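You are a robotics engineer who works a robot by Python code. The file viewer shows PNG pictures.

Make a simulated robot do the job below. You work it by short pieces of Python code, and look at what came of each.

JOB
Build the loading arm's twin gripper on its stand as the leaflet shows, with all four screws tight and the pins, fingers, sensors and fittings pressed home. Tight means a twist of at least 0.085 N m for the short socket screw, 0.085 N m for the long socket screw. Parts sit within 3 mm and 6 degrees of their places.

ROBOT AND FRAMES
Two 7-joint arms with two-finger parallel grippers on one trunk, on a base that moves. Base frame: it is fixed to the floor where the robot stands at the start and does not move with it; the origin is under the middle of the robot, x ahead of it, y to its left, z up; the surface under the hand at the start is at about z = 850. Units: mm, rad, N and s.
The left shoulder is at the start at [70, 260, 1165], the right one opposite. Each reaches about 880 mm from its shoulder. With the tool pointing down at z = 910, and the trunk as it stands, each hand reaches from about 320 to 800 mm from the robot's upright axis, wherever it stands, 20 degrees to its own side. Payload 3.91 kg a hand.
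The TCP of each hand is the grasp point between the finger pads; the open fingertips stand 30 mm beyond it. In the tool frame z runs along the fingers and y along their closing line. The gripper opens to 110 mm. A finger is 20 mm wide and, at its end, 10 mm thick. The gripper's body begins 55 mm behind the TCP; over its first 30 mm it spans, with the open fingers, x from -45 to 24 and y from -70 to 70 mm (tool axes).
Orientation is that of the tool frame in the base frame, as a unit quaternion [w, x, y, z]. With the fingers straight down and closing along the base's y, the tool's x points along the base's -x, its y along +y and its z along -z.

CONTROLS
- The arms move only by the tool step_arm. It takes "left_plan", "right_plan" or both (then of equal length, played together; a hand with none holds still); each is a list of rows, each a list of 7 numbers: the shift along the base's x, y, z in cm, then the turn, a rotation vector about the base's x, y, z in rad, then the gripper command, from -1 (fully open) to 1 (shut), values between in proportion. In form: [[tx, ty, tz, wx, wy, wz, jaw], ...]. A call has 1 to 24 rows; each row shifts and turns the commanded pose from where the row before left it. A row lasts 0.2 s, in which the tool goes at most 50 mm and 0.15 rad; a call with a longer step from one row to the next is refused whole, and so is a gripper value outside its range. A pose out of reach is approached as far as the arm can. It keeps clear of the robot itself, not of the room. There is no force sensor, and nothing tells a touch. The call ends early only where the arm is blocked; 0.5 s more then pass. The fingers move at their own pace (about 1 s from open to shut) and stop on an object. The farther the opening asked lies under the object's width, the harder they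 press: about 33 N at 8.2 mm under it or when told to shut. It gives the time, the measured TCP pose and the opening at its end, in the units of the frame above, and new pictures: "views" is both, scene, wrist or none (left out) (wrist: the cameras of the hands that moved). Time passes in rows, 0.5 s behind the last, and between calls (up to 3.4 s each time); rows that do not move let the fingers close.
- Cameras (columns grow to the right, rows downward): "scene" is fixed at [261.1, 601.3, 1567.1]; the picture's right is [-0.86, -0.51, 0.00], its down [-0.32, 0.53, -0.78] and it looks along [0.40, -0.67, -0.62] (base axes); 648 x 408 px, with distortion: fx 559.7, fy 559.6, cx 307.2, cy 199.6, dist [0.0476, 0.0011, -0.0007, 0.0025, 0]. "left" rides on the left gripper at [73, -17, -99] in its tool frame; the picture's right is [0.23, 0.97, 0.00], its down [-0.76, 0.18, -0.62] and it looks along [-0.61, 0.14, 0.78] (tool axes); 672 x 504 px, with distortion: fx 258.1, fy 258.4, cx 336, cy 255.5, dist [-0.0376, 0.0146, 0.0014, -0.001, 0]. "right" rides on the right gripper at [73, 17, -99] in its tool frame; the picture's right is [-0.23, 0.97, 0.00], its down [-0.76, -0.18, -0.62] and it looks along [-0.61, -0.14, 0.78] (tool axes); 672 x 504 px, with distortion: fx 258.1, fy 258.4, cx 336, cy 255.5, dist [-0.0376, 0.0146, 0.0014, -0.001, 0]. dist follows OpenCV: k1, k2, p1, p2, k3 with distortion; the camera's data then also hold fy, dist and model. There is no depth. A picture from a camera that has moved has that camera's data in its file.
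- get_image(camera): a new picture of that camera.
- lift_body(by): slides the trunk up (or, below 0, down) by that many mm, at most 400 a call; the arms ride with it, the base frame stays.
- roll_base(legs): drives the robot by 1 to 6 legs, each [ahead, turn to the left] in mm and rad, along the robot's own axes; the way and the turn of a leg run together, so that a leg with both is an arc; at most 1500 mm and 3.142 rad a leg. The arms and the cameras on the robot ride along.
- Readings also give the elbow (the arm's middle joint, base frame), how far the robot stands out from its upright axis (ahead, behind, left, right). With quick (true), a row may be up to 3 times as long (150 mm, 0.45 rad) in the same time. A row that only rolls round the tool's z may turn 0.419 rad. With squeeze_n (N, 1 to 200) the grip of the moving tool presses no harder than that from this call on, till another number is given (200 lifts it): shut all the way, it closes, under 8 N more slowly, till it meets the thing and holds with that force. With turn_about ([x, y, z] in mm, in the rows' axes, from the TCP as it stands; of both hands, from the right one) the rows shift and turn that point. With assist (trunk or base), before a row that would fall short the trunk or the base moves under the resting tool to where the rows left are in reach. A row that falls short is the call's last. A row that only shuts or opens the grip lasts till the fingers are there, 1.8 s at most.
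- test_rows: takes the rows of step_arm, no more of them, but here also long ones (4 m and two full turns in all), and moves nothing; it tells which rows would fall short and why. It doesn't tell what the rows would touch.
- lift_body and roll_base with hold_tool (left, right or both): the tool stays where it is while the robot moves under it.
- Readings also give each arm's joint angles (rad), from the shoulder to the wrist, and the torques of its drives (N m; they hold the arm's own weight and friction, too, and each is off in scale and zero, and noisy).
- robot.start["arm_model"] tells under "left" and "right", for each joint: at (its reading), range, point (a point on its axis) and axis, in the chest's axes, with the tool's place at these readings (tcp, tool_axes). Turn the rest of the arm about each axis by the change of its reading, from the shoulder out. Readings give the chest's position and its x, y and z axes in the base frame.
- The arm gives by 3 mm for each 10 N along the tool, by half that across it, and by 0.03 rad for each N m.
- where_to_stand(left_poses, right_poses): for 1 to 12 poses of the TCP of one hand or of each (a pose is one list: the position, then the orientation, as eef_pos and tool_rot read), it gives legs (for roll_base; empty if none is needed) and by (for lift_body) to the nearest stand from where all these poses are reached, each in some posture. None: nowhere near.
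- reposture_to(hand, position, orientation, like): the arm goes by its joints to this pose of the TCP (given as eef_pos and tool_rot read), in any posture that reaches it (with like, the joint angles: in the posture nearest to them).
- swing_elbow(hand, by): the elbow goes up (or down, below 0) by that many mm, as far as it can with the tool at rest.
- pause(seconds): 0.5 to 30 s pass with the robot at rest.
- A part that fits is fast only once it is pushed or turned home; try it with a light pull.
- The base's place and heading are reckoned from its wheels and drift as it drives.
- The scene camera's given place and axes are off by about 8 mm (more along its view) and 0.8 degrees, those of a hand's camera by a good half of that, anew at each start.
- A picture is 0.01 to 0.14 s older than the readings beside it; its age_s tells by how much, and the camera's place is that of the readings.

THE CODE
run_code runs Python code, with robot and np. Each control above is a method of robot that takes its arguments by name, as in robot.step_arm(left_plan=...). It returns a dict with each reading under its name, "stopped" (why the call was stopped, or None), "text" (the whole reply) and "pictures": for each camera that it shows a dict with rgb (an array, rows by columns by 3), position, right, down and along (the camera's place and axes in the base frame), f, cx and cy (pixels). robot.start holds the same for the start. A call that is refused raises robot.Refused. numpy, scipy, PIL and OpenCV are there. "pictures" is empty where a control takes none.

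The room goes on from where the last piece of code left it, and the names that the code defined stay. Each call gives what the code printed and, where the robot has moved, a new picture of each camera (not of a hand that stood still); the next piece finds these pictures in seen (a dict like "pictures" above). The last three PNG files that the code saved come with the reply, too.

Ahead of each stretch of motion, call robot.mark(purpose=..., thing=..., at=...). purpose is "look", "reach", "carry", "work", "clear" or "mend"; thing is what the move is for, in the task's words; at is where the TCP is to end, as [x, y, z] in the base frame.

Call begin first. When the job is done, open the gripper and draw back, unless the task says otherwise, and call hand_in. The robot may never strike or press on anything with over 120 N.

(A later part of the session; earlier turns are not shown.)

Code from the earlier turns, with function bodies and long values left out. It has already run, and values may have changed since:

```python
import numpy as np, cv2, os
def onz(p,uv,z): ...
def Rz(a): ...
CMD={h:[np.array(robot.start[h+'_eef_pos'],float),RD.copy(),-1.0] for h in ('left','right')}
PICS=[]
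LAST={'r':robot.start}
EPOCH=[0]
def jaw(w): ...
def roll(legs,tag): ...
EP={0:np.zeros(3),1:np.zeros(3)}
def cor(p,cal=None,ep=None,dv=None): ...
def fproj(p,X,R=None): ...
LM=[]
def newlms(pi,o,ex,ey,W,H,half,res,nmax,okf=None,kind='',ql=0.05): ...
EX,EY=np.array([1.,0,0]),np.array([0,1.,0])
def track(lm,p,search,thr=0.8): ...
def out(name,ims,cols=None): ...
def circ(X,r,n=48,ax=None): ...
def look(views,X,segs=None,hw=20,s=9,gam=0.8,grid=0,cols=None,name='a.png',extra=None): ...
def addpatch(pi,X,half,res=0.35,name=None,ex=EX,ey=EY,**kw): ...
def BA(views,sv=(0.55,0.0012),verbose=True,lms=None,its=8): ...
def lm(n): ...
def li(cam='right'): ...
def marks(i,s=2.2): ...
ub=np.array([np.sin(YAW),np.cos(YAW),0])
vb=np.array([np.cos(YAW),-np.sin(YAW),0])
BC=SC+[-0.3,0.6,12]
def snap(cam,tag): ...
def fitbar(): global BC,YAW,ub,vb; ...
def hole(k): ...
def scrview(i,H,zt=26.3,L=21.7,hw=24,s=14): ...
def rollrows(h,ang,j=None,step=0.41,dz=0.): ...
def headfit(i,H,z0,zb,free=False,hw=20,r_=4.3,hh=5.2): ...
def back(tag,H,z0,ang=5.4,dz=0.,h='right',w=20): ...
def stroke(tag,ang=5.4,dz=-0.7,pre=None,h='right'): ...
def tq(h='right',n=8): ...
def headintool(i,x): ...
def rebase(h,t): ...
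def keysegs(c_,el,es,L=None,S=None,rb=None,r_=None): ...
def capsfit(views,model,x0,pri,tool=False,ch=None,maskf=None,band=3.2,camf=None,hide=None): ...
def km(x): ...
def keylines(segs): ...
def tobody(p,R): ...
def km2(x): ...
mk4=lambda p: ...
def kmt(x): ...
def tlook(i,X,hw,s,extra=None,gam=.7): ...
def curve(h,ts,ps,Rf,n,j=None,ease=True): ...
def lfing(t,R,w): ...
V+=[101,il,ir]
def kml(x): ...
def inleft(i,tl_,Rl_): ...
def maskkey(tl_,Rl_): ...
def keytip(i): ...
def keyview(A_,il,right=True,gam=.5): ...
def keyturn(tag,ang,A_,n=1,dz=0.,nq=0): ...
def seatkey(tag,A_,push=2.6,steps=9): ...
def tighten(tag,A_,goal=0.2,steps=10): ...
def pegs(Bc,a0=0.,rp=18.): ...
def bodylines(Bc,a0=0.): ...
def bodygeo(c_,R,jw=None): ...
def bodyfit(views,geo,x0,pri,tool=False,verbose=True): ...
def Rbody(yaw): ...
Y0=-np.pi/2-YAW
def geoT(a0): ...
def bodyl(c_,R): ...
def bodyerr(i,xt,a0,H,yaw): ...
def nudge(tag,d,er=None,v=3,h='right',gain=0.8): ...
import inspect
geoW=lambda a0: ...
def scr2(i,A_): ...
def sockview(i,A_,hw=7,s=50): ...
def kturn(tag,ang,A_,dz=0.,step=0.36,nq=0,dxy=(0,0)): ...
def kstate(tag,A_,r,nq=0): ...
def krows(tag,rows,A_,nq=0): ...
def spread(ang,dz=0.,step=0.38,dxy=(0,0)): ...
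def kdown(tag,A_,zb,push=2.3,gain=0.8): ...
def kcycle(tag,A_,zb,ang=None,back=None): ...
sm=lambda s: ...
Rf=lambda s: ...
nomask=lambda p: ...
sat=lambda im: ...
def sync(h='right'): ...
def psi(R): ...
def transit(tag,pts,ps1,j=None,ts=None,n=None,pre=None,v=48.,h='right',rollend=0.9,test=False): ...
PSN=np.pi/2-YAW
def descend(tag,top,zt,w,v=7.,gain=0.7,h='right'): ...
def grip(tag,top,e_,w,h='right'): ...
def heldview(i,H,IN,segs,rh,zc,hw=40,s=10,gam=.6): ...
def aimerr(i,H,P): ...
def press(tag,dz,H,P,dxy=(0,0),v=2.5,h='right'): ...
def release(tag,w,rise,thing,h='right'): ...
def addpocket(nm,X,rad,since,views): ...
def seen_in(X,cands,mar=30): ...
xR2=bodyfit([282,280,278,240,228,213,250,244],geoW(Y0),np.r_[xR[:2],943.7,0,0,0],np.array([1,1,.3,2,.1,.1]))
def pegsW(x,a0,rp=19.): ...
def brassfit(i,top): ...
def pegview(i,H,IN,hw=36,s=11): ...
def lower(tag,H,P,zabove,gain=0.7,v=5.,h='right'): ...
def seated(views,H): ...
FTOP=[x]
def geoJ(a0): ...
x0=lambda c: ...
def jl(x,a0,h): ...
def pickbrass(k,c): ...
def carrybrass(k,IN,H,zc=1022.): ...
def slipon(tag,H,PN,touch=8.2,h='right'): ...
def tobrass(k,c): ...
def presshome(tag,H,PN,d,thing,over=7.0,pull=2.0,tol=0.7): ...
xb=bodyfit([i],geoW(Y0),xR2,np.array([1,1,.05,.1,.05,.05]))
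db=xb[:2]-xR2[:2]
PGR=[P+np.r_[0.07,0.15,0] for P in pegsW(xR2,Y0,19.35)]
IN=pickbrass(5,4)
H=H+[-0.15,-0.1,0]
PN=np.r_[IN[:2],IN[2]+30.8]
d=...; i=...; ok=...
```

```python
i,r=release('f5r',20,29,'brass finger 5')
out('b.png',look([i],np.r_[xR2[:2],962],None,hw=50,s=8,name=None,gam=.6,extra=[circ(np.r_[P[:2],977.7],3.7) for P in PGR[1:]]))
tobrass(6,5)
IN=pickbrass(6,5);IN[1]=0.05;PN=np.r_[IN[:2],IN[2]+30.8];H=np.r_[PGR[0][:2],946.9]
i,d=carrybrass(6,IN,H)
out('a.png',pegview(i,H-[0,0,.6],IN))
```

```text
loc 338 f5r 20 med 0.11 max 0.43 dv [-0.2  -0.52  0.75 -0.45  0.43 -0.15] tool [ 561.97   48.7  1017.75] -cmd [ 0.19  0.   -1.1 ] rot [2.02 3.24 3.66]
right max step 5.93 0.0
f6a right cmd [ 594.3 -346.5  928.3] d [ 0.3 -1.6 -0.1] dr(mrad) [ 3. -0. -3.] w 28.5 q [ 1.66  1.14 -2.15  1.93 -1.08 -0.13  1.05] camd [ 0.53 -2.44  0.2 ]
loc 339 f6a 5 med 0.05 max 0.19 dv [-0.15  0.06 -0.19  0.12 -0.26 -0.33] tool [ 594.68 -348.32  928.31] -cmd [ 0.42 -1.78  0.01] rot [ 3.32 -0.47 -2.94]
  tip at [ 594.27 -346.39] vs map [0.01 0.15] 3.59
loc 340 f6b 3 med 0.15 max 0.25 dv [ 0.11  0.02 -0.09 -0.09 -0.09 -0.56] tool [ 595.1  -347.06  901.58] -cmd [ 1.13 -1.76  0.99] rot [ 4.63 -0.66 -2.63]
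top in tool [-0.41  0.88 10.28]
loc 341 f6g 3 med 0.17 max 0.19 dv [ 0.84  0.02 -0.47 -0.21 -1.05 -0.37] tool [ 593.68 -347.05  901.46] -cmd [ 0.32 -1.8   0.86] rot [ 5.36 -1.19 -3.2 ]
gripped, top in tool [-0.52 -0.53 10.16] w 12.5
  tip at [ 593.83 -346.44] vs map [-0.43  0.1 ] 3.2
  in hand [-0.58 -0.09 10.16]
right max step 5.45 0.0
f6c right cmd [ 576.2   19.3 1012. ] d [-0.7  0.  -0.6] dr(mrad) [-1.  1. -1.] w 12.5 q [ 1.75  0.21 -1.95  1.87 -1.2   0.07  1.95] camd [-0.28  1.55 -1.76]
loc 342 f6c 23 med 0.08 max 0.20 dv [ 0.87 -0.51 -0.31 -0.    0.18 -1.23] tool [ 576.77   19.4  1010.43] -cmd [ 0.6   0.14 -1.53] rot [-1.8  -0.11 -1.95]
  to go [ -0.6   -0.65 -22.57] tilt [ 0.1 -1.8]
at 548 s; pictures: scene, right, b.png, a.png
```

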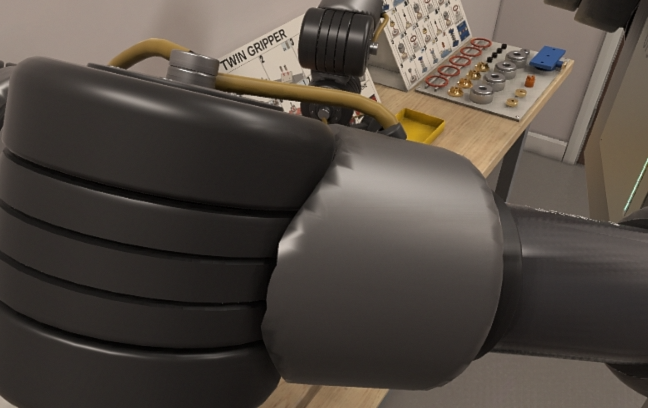

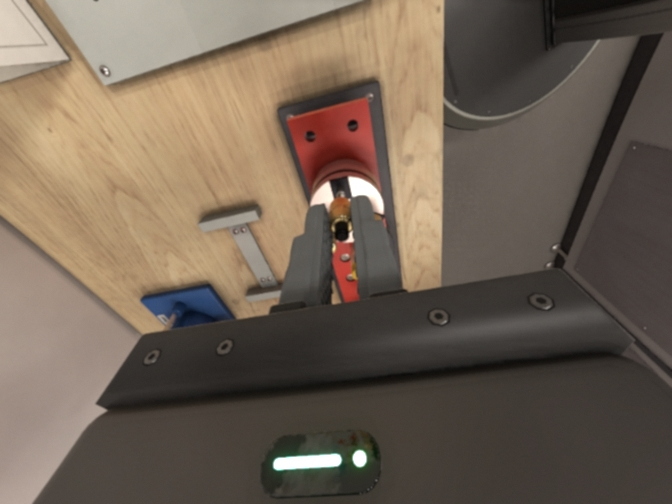

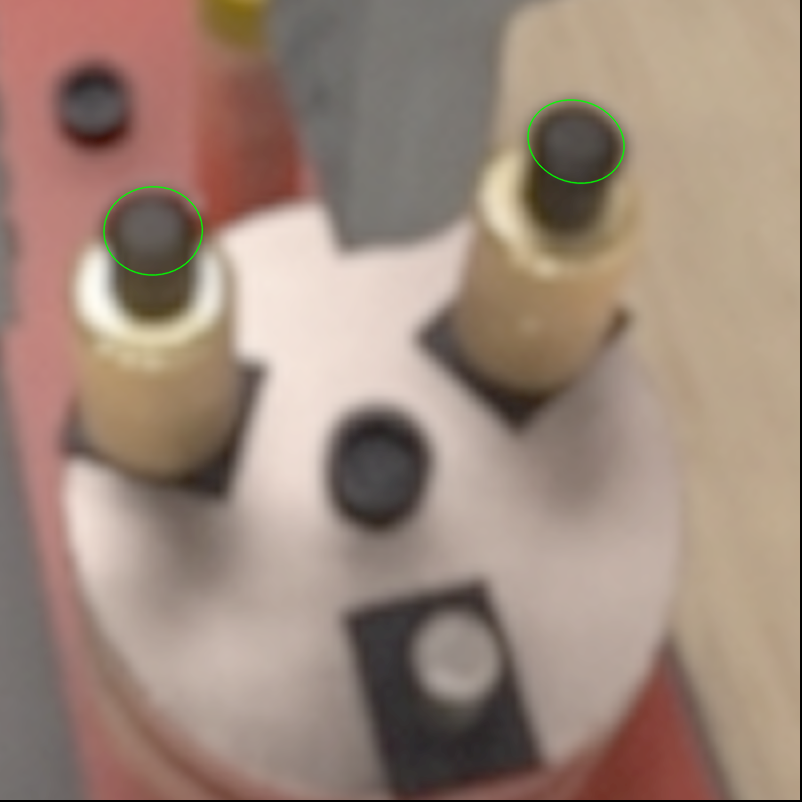

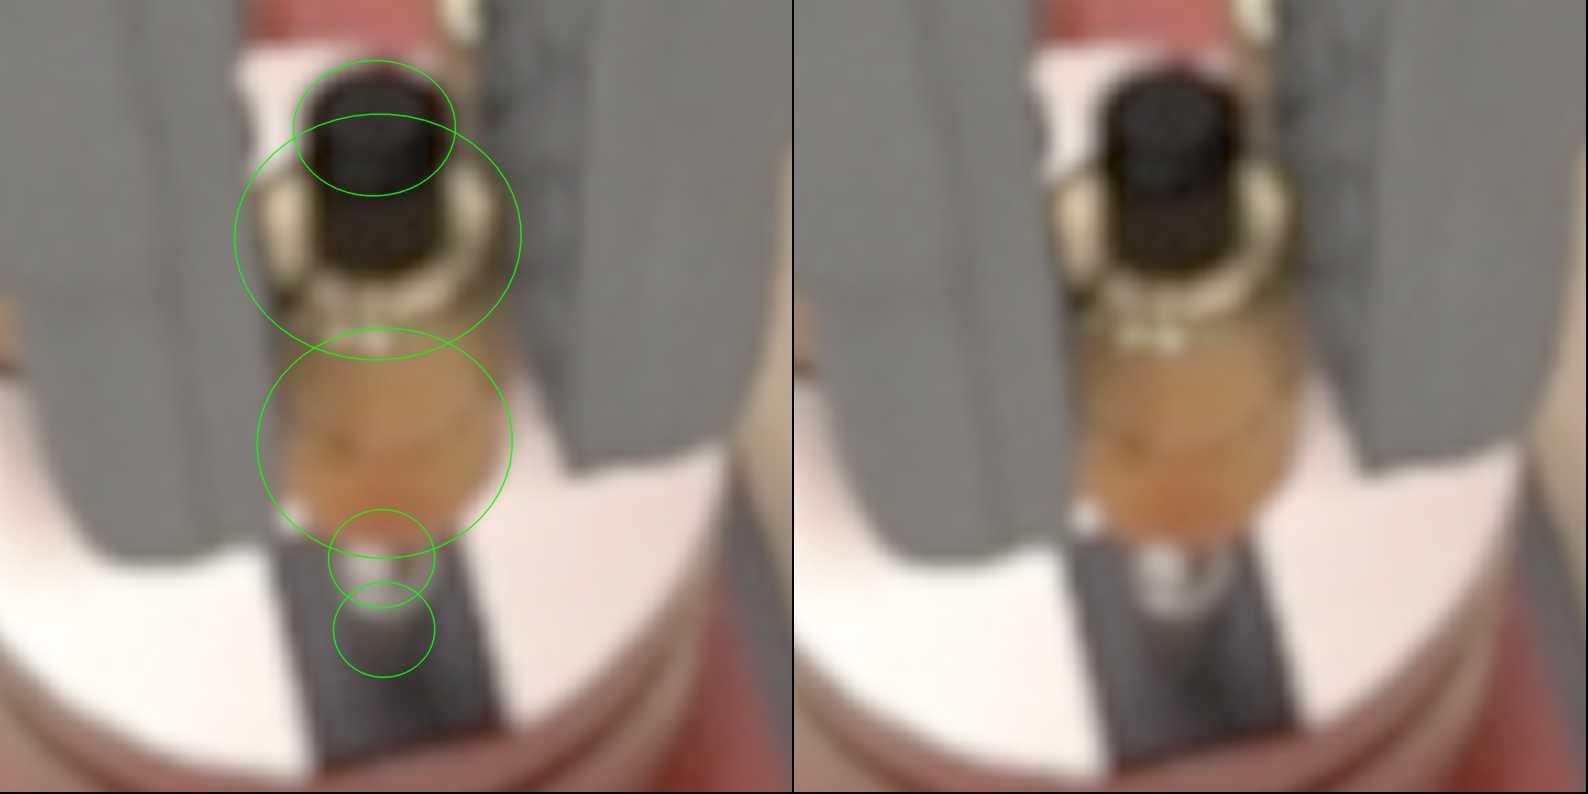

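```python
H=H+[0.05,-0.25,0]
i,d,r,ok=slipon('f6',H,PN);print(ok)
if ok: i,d,ok=presshome('f6',H,PN,d,'brass finger 6')
out('a.png',pegview(i,H-[0,0,.6],IN))
FT=[np.r_[lm('fit%d'%c)['X'][:2],881.65] for c in range(4)];print(FT)
vs=[154,156,162,284,286,299,301,311]
out('b.png',look([286,284,301,311],FT[1]-[0,0,10],[(6.5,860.5,865),(6.5,865,881.65)],hw=45,s=5,name=None,gam=.7)+look([286,284,301,311],FT[0]-[0,0,10],None,hw=30,s=7.5,name=None,gam=.7),4)
```

```text
f6d n 22 to go [ -0.47  -0.7  -12.12] t-cmd [0.91 0.54 0.19] tilt [-0.2 -1.1] tq [22.7, 3.9, 7.0, -0.62] 12.5 
f6e n 22 to go [ 0.34 -0.54 -8.54] t-cmd [0.23 0.88 2.73] tilt [ 2.4 -4.9] tq [20.92, 2.75, 6.28, -0.85] 12.5 
f6f0 n 22 to go [ 0.33 -0.41 -8.4 ] t-cmd [-0.16  1.34  2.59] tilt [ 2.2 -5. ] tq [20.08, 3.23, 5.9, -0.57] 12.5 
f6f1 n 22 to go [ 0.12 -0.11 -5.86] t-cmd [-0.26  1.42  0.04] tilt [ 0.2 -2.8] tq [22.73, 3.68, 7.53, -0.73] 12.5 
True
f6p n 22 to go [ 0.08  0.25 -0.03] t-cmd [-0.41  1.06  7.07] tilt [ 4.8 -2.7] tq [17.35, 1.03, 4.95, 0.14] 12.5 
f6t n 22 to go [ 0.07  0.21 -0.08] t-cmd [-0.3   1.11 -1.91] tilt [ 2.2 -3. ] tq [24.5, 2.41, 8.43, -0.79] 12.5 
holds
[array([ 520.14, -109.06,  881.65]), array([ 515.98, -154.84,  881.65]), array([ 511.86, -200.69,  881.65]), array([ 507.75, -246.49,  881.65])]
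at 553 s; pictures: scene, right, a.png, b.png
```

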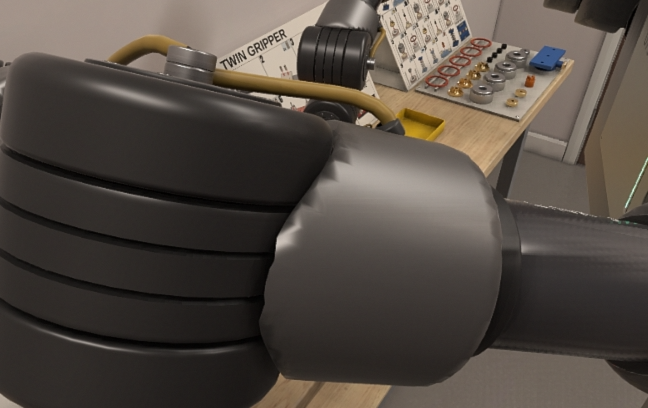

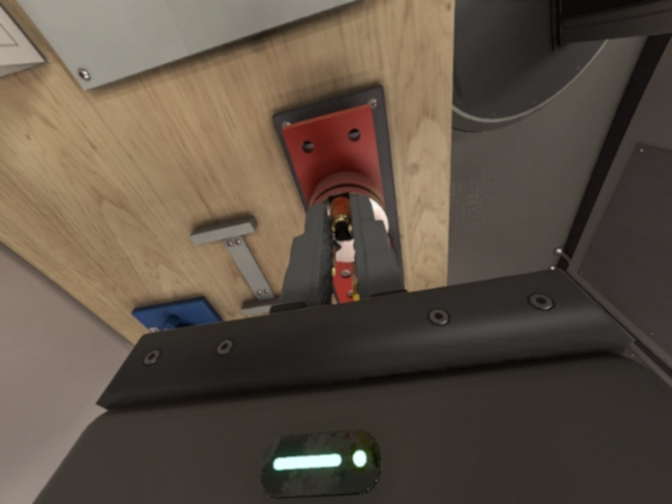

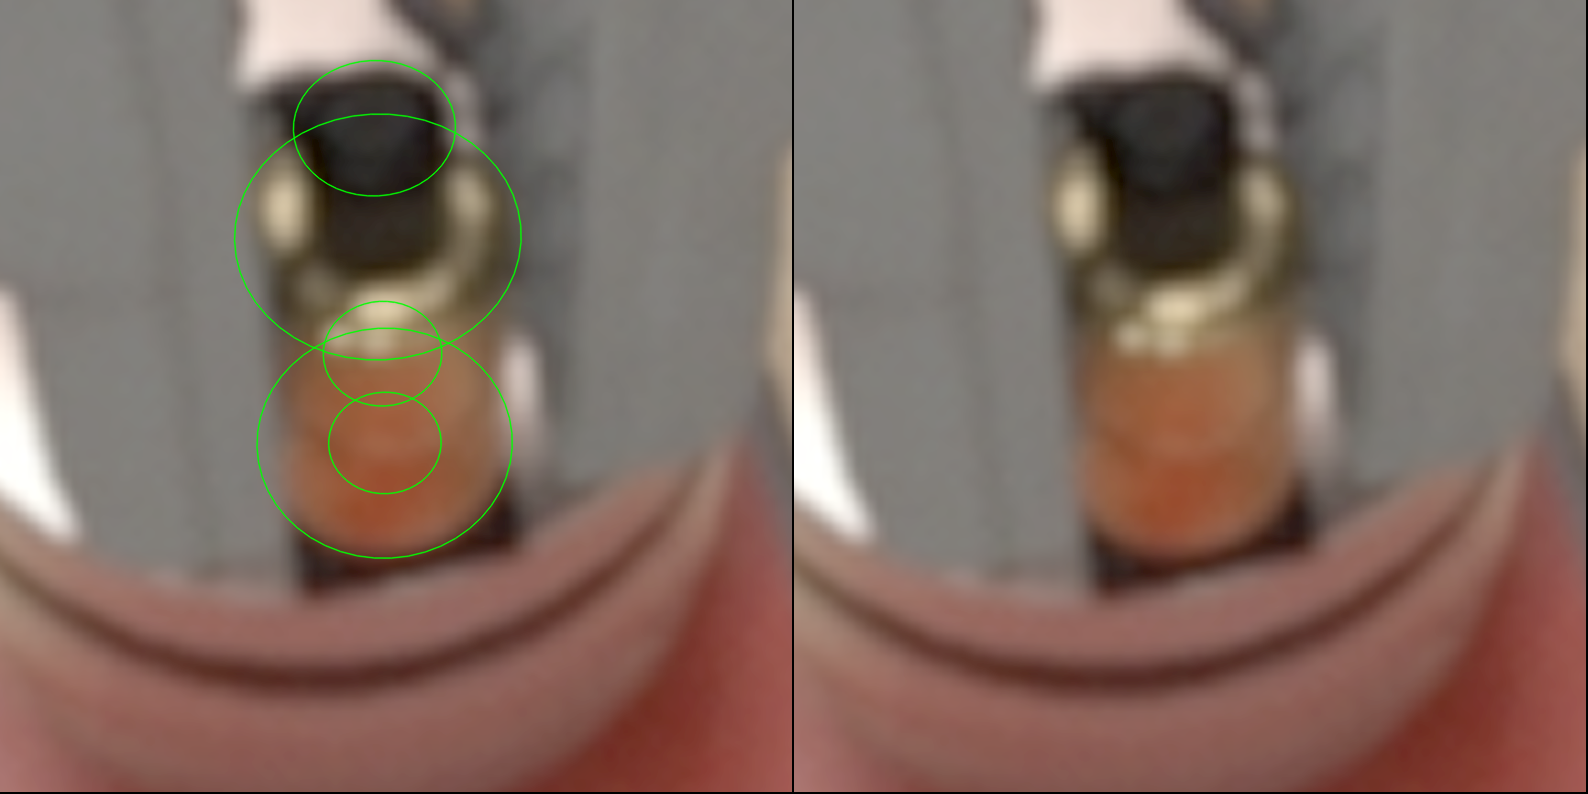

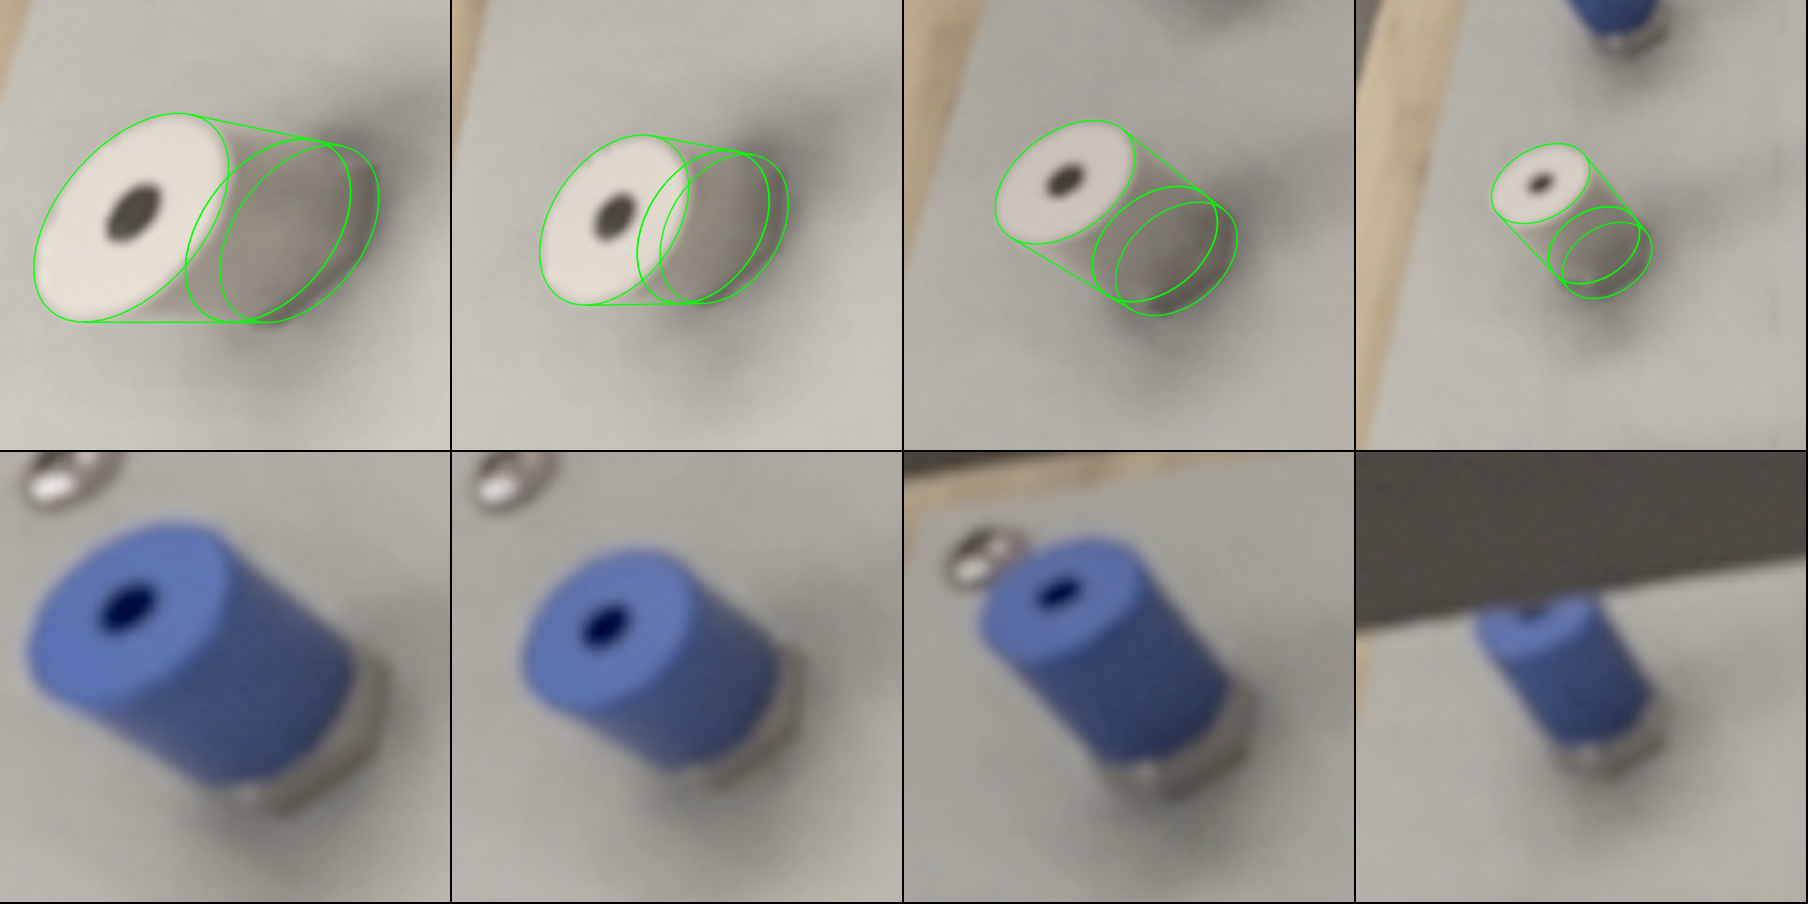

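```python
b=np.array(LAST['r']['robot x, y, heading']);print(b);c0=np.r_[b[:2],0];p0=CMD['right'][0]
for th in (0.06,0.08,0.10,0.12):
    for nm in ('nearL','farL'):
        P=Rz(-th)@(np.r_[hole(nm)[:2]+[0,12],938.]-c0)+c0
        a=np.r_[P[:2],1040]-p0;b_=P-np.r_[P[:2],1040]
        print(th,nm,robot.test_rows(right_plan=[[0,0,5,0,0,0,1],[*(a/10-[0,0,5]).tolist(),0,0,-th,1],[*(b_/10).tolist(),0,0,0,1]])['text'][:110])
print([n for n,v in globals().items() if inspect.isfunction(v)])
```

```text
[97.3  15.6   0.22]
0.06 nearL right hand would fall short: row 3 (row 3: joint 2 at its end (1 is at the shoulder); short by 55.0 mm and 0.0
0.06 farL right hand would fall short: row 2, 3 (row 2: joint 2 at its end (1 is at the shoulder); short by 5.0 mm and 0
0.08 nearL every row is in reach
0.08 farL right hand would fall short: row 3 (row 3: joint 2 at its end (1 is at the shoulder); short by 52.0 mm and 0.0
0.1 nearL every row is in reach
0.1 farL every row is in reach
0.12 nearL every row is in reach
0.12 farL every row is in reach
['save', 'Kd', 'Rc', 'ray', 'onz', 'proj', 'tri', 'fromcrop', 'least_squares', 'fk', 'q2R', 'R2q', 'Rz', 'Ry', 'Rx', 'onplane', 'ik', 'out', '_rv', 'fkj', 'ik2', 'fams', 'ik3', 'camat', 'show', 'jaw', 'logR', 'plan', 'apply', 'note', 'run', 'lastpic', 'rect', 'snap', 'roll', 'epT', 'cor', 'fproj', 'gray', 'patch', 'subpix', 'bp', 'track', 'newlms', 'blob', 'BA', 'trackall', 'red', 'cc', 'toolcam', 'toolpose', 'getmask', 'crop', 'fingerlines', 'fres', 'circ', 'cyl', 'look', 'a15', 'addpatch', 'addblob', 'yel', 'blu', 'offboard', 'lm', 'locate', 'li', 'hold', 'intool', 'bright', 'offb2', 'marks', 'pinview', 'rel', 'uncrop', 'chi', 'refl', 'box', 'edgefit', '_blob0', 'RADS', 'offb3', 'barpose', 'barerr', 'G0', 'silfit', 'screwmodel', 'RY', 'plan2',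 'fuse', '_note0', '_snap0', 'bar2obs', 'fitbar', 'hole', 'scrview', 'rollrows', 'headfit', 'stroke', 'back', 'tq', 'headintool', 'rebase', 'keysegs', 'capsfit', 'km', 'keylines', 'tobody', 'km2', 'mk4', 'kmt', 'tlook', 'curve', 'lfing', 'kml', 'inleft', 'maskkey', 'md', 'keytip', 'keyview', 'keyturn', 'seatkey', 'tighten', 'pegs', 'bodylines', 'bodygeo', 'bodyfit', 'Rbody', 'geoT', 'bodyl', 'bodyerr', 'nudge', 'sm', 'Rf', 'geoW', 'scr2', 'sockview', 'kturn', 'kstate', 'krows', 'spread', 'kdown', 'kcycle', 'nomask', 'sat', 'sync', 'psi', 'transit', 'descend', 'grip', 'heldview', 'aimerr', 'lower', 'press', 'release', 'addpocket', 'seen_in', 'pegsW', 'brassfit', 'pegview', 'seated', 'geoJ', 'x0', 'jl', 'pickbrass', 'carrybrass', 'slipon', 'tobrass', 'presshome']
at 553 s; pictures: scene
```

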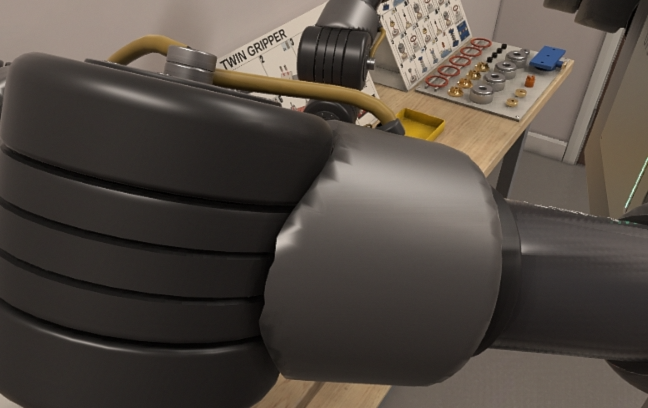

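```python
out('a.png',[marks(297),marks(319)],1)
```

```text
at 553 s; pictures: a.png
```

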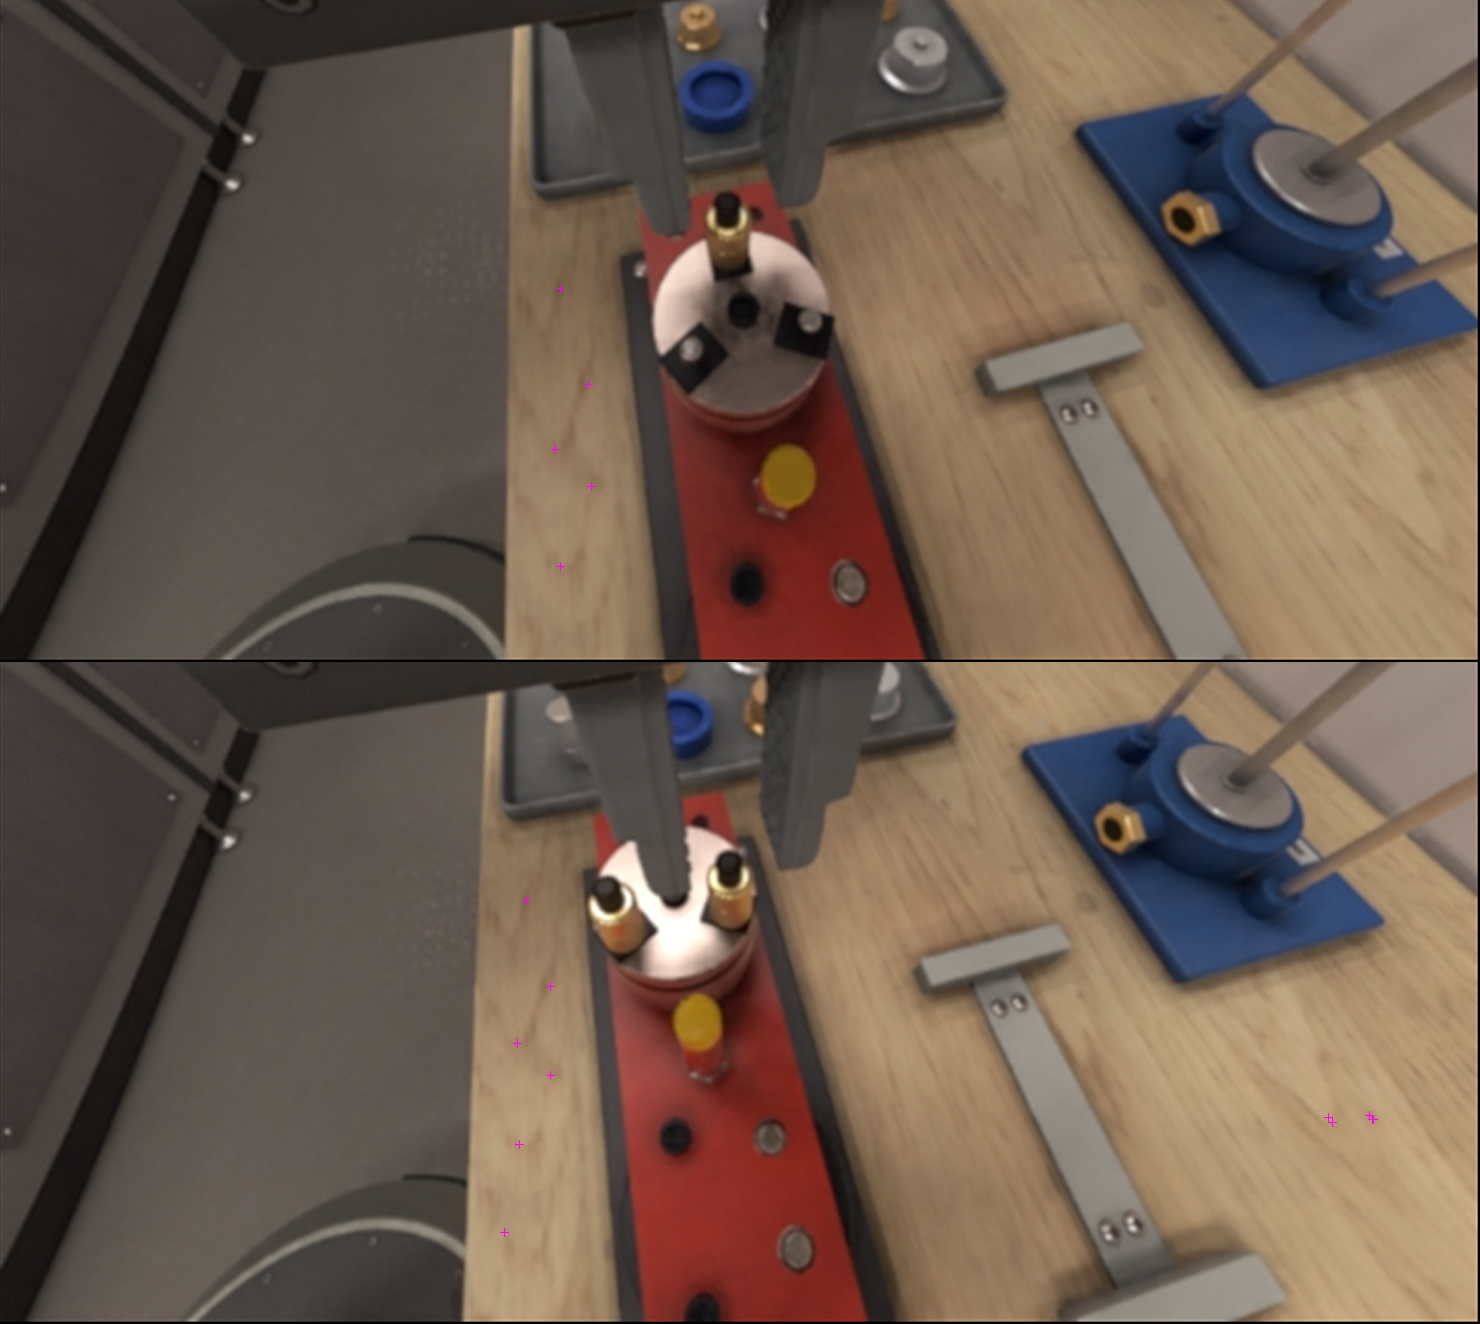

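```python
n0=len(LM)
def okL(X):
    s=X-np.r_[BC[:2],0];a,b_=s@vb,s@ub
    return (72<a<185 and 112<b_<172) or (68<a<95 and 30<b_<112) or (-88<a<-62 and 90<b_<172) or (175<a<200 and 20<b_<140)
k1=newlms(289,np.array([480.,130,849.8]),EX,EY,330,200,9,0.5,26,okf=okL,kind='wood',ql=0.01)
for l in LM[n0:]: l['zg']='wood'
vs=[153,157,161,172,178,179,183,198,204,206,287,289,297,302,309,314,319,267,274,208,254]
for l in LM[n0:]:
    for k in vs:
        if k==l['ref']: continue
        u=track(l,PICS[k],3,0.78)
        if u is not None: l['obs'][k]=u
print(k1,[(l['X'][:2].round().tolist(),len(l['obs'])) for l in LM[n0:]])
LM[n0:]=[l for l in LM[n0:] if len(l['obs'])>=5]
for k in vs+[284,299,311,324,333,342]:
    if k not in V: V.append(k)
BA(V,sv=(.45,.001),verbose=[289,297,319,179,204])
print(len(LM)-n0,[lm(n)['X'].round(2) for n in ('BnearL','BfarL','BnearR','BfarR')],[hole(n).round(2) for n in ('nearL','farL','nearR','farR')])
out('a.png',[marks(297)],1)
```

```text
3 [([770.0, 166.0], 12), ([770.0, 178.0], 12), ([772.0, 206.0], 18)]
left [ 4.16 -2.34 11.91 -3.75  5.14 -0.16] sd [0.11 0.13 0.18 0.42 0.35 0.36]
right [-2.53  2.02  1.23  3.25 -1.19  1.75] sd [0.07 0.1  0.14 0.27 0.25 0.27]
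scene [ -3.56   7.98 -10.04  -7.84  -3.83  10.87] sd [0.88 0.88 0.51 0.85 0.86 0.62]
{0: array([-0.19,  3.01,  3.92])} {'bar': 877.75, 'body': 896.51, 'wood': 849.72, 'fit': 881.55, 'fl': 895.84, 'bar2': 907.71}
179 left gL_1b 17 med 0.08 max 1.15 [ 0.47 -0.22 -0.04 -0.32 -0.66 -0.02]
204 left gL_7t0 18 med 0.06 max 0.40 [-0.02 -0.38 -0.16 -0.76 -0.93 -0.19]
289 right f1e 8 med 0.26 max 0.68 [ 0.36 -0.03  0.07  0.09 -0.43  1.23]
297 right f1r 8 med 0.13 max 0.72 [-0.44  0.78  0.49  1.02  0.23  1.61]
319 right f3r 14 med 0.12 max 1.41 [ 0.27 -0.31  0.37 -0.36 -0.37 -0.64]
3 [array([581.06, 254.55, 907.75]), array([612.9 , 251.72, 907.73]), array([557.61,  -8.25, 907.73]), array([589.43, -11.12, 907.72])] [array([581.01, 254.38, 907.78]), array([612.89, 251.55, 907.78]), array([557.66,  -8.58, 907.78]), array([589.53, -11.41, 907.78])]
at 553 s; pictures: a.png
```

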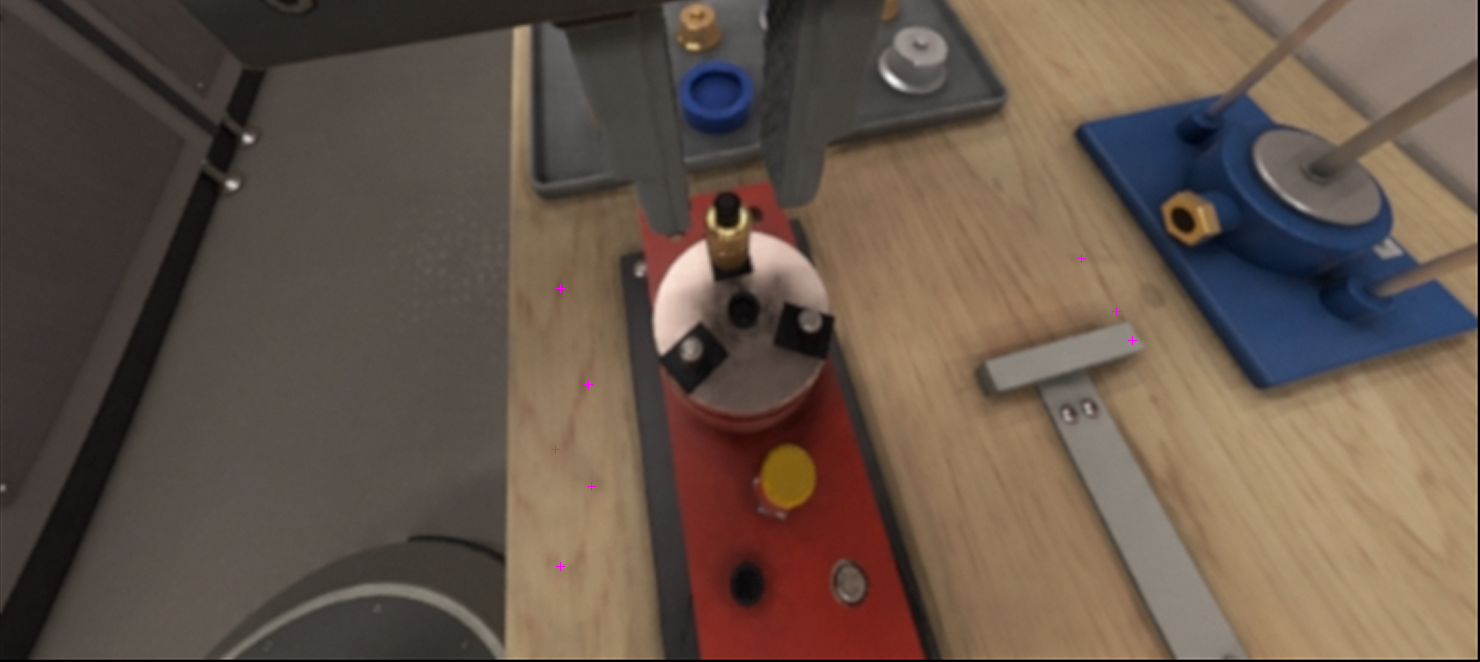

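```python
LM[n0:]=[l for l in LM[n0:] if l['X'][1]>200];n1=len(LM)
kn=onz(cor(PICS[297]),np.array([336+ (739-1155)/2.2,150+(330-295)/2.2]),849.75);print(kn)
cands=[kn[:2]]+[np.array([x,y]) for x in range(668,790,17) for y in range(222,292,17) if not(x>770 and y>200)]+[np.array([x,y]) for x in (520,535) for y in (205,243,258,290)]
for c_ in cands:
    l=addpatch(289 if c_[0]>600 else 297,np.r_[c_,849.75],9,0.5,zg='wood')
    if l is None: continue
    for k in vs:
        if k==l['ref']: continue
        u=track(l,PICS[k],3,0.78)
        if u is not None and np.linalg.norm(u-fproj(cor(PICS[k]),l['X'])[0])<1.2: l['obs'][k]=u
print([(l['X'][:2].round().tolist(),len(l['obs'])) for l in LM[n1:] if len(l['obs'])>2])
LM[n1:]=[l for l in LM[n1:] if len(l['obs'])>=7]
BA(V,sv=(.45,.001),verbose=[289,297,319,179,204]);print(len(LM)-n1)
out('a.png',[marks(297)],1)
```

```text
[793.24 180.25 849.75]
[([793.0, 180.0], 18), ([668.0, 222.0], 13), ([668.0, 239.0], 3), ([668.0, 273.0], 4), ([685.0, 222.0], 15), ([685.0, 239.0], 12), ([685.0, 256.0], 10), ([685.0, 273.0], 6), ([685.0, 290.0], 3), ([702.0, 222.0], 15), ([702.0, 256.0], 4), ([702.0, 273.0], 7), ([702.0, 290.0], 3), ([719.0, 256.0], 8), ([719.0, 273.0], 10), ([719.0, 290.0], 8), ([736.0, 256.0], 14), ([736.0, 273.0], 10), ([736.0, 290.0], 9), ([753.0, 222.0], 13), ([753.0, 239.0], 17), ([753.0, 256.0], 15), ([753.0, 273.0], 10), ([753.0, 290.0], 10), ([770.0, 239.0], 18), ([770.0, 256.0], 8), ([770.0, 273.0], 12), ([770.0, 290.0], 8), ([520.0, 205.0], 20), ([520.0, 243.0], 18), ([520.0, 258.0], 18), ([520.0, 290.0], 8), ([535.0, 205.0], 3), ([535.0, 243.0], 12), ([535.0, 258.0], 7), ([535.0, 290.0], 8)]
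left [ 4.14 -2.37 11.89 -3.93  5.23  0.05] sd [0.11 0.12 0.17 0.38 0.34 0.35]
right [-2.5   2.02  1.23  3.29 -1.29  1.73] sd [0.07 0.1  0.14 0.26 0.25 0.26]
scene [ -3.53   7.95 -10.19  -7.89  -3.89  10.82] sd [0.88 0.88 0.51 0.85 0.86 0.62]
{0: array([-0.23,  3.02,  4.01])} {'bar': 877.71, 'body': 896.5, 'wood': 849.65, 'fit': 881.53, 'fl': 895.79, 'bar2': 907.68}
179 left gL_1b 23 med 0.07 max 0.39 [ 0.48 -0.22 -0.14 -0.36 -0.98  0.26]
204 left gL_7t0 37 med 0.07 max 0.32 [ 0.05 -0.45 -0.21 -0.39 -0.9   0.03]
289 right f1e 35 med 0.10 max 0.55 [ 0.47 -0.21  0.32 -0.18 -0.01 -0.67]
297 right f1r 33 med 0.09 max 0.63 [-0.54  0.66  0.46  0.89  0.31 -0.89]
319 right f3r 27 med 0.09 max 0.40 [ 0.11 -0.18  0.32 -0.64 -0.68 -0.34]
29
at 553 s; pictures: a.png
```

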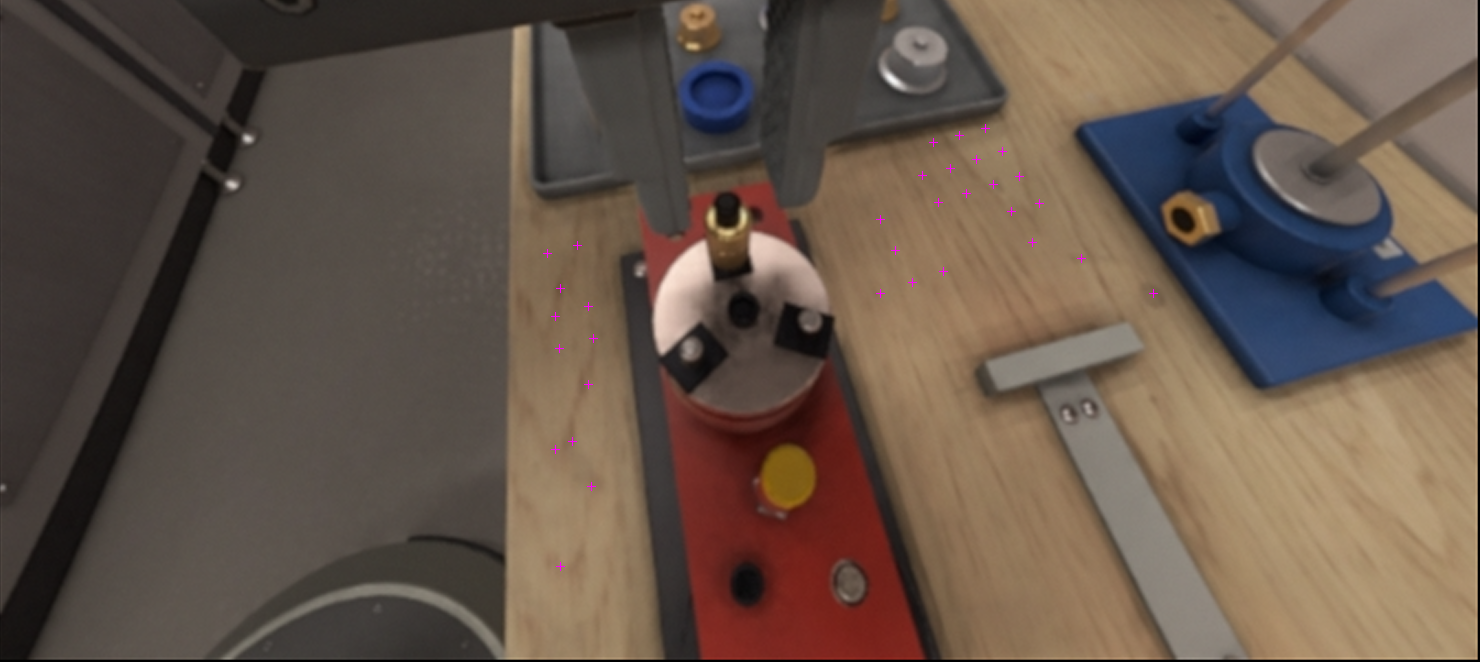

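```python
i,r=release('f6r',20,29,'brass finger 6')
out('b.png',look([i],np.r_[xR2[:2],962],None,hw=50,s=8,name=None,gam=.6,extra=[circ(np.r_[P[:2],977.7],3.7) for P in PGR]))
FT=[np.r_[lm('fit%d'%c)['X'][:2],881.55] for c in range(4)]
t,R=sync();TH=0.12;Q=Rz(-TH)@(FT[0]+[0,0,50]-c0)+c0;print(Q)
robot.mark(purpose='reach',thing='first blue fitting',at=[float(FT[0][0]),float(FT[0][1]),898.5])
i,r=transit('t1a',[[558,-35,1012],[515,-135,965],Q],PSN-TH,j=jaw(28))
print(r['left_elbow'])
r=roll([[0.,TH]],'turn');EP[EPOCH[0]]=np.zeros(3)
snap('right','t1a2');i=li('right');snap('left','t1a2');il=li('left')
out('a.png',look([i],FT[0]-[0,0,10],[(6.4,860.5,881.6)],hw=90,s=5,name=None,gam=.7,extra=[circ(lm(n)['X'],2.7) for n in ('pk0','pk1')]+[circ(FT[1],6.4)]))
```

```text
loc 349 f6r 21 med 0.09 max 0.20 dv [-0.32 -0.15 -0.02  0.18  0.51  0.83] tool [ 577.11   18.91 1018.93] -cmd [0.76 1.68 0.09] rot [-3.48 -2.45 -3.2 ]
[ 502.08 -158.71  931.55]
right max step 4.88 0.02
t1a right cmd [ 502.1 -158.7  931.6] d [-0.8  0.6 -1.9] dr(mrad) [2. 1. 6.] w 28.7 q [ 1.57  0.63 -2.12  2.29 -1.14 -0.35  2.  ] camd [-1.23  0.1  -0.95]
loc 350 t1a 6 med 0.09 max 0.25 dv [ 0.28 -0.02  0.6   0.33 -0.9  -0.61] tool [ 501.23 -158.1   930.85] -cmd [-0.85  0.61 -0.7 ] rot [2.84 0.39 5.09]
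[368.6, 520.8, 1447.2]
turn left cmd [ 537.9  520.5 1114.5] d [0. 0. 0.] dr(mrad) [ 0. -2.  0.] w 30.6 q [ 2.04  0.56 -2.26  1.51 -1.17  0.42 -0.87]
turn right cmd [ 518.7 -105.1  931.9] d [0. 0. 0.] dr(mrad) [1. 1. 0.] w 28.7 q [ 1.57  0.63 -2.12  2.3  -1.14 -0.35  2.01]
clock: 558.4
left_eef_pos: [537.9, 520.5, 1114.5]
left_tool_rot: [0.0, 0.998, 0.068, 0.001]
left_width: 30.6
left_joint angles: [2.044, 0.557, -2.257, 1.515, -1.171, 0.419, -0.871]
left_joint torques: [25.09, -3.79, 6.75, -2.73, -0.09, 0.05, -0.06]
left_elbow: [305.6, 550.9, 1450.4]
right_eef_pos: [518.7, -105.1, 931.9]
right_tool_rot: [0.0, -0.678, 0.735, 0.001]
right_width: 28.7
right_joint angles: [1.574, 0.632, -2.121, 2.297, -1.138, -0.351, 2.007]
right_joint torques: [19.02, 3.0, 5.19, 2.26, -0.08, 0.06, -0.05]
right_elbow: [623.8, -294.3, 1296.8]
trunk travel left (down, up): [-821.0, 119.0]
robot x, y, heading: [96.8, 14.6, 0.345]
stands out: [686.0, 284.0, 526.0, 539.0]
chest position: [97.7, 12.3, 1310.8]
chest axes: [[0.9422, 0.3349, -0.0002], [-0.3349, 0.9422, -0.0016], [-0.0004, 0.0016, 1.0]]
at 558 s; pictures: scene, right, left, b.png, a.png
```

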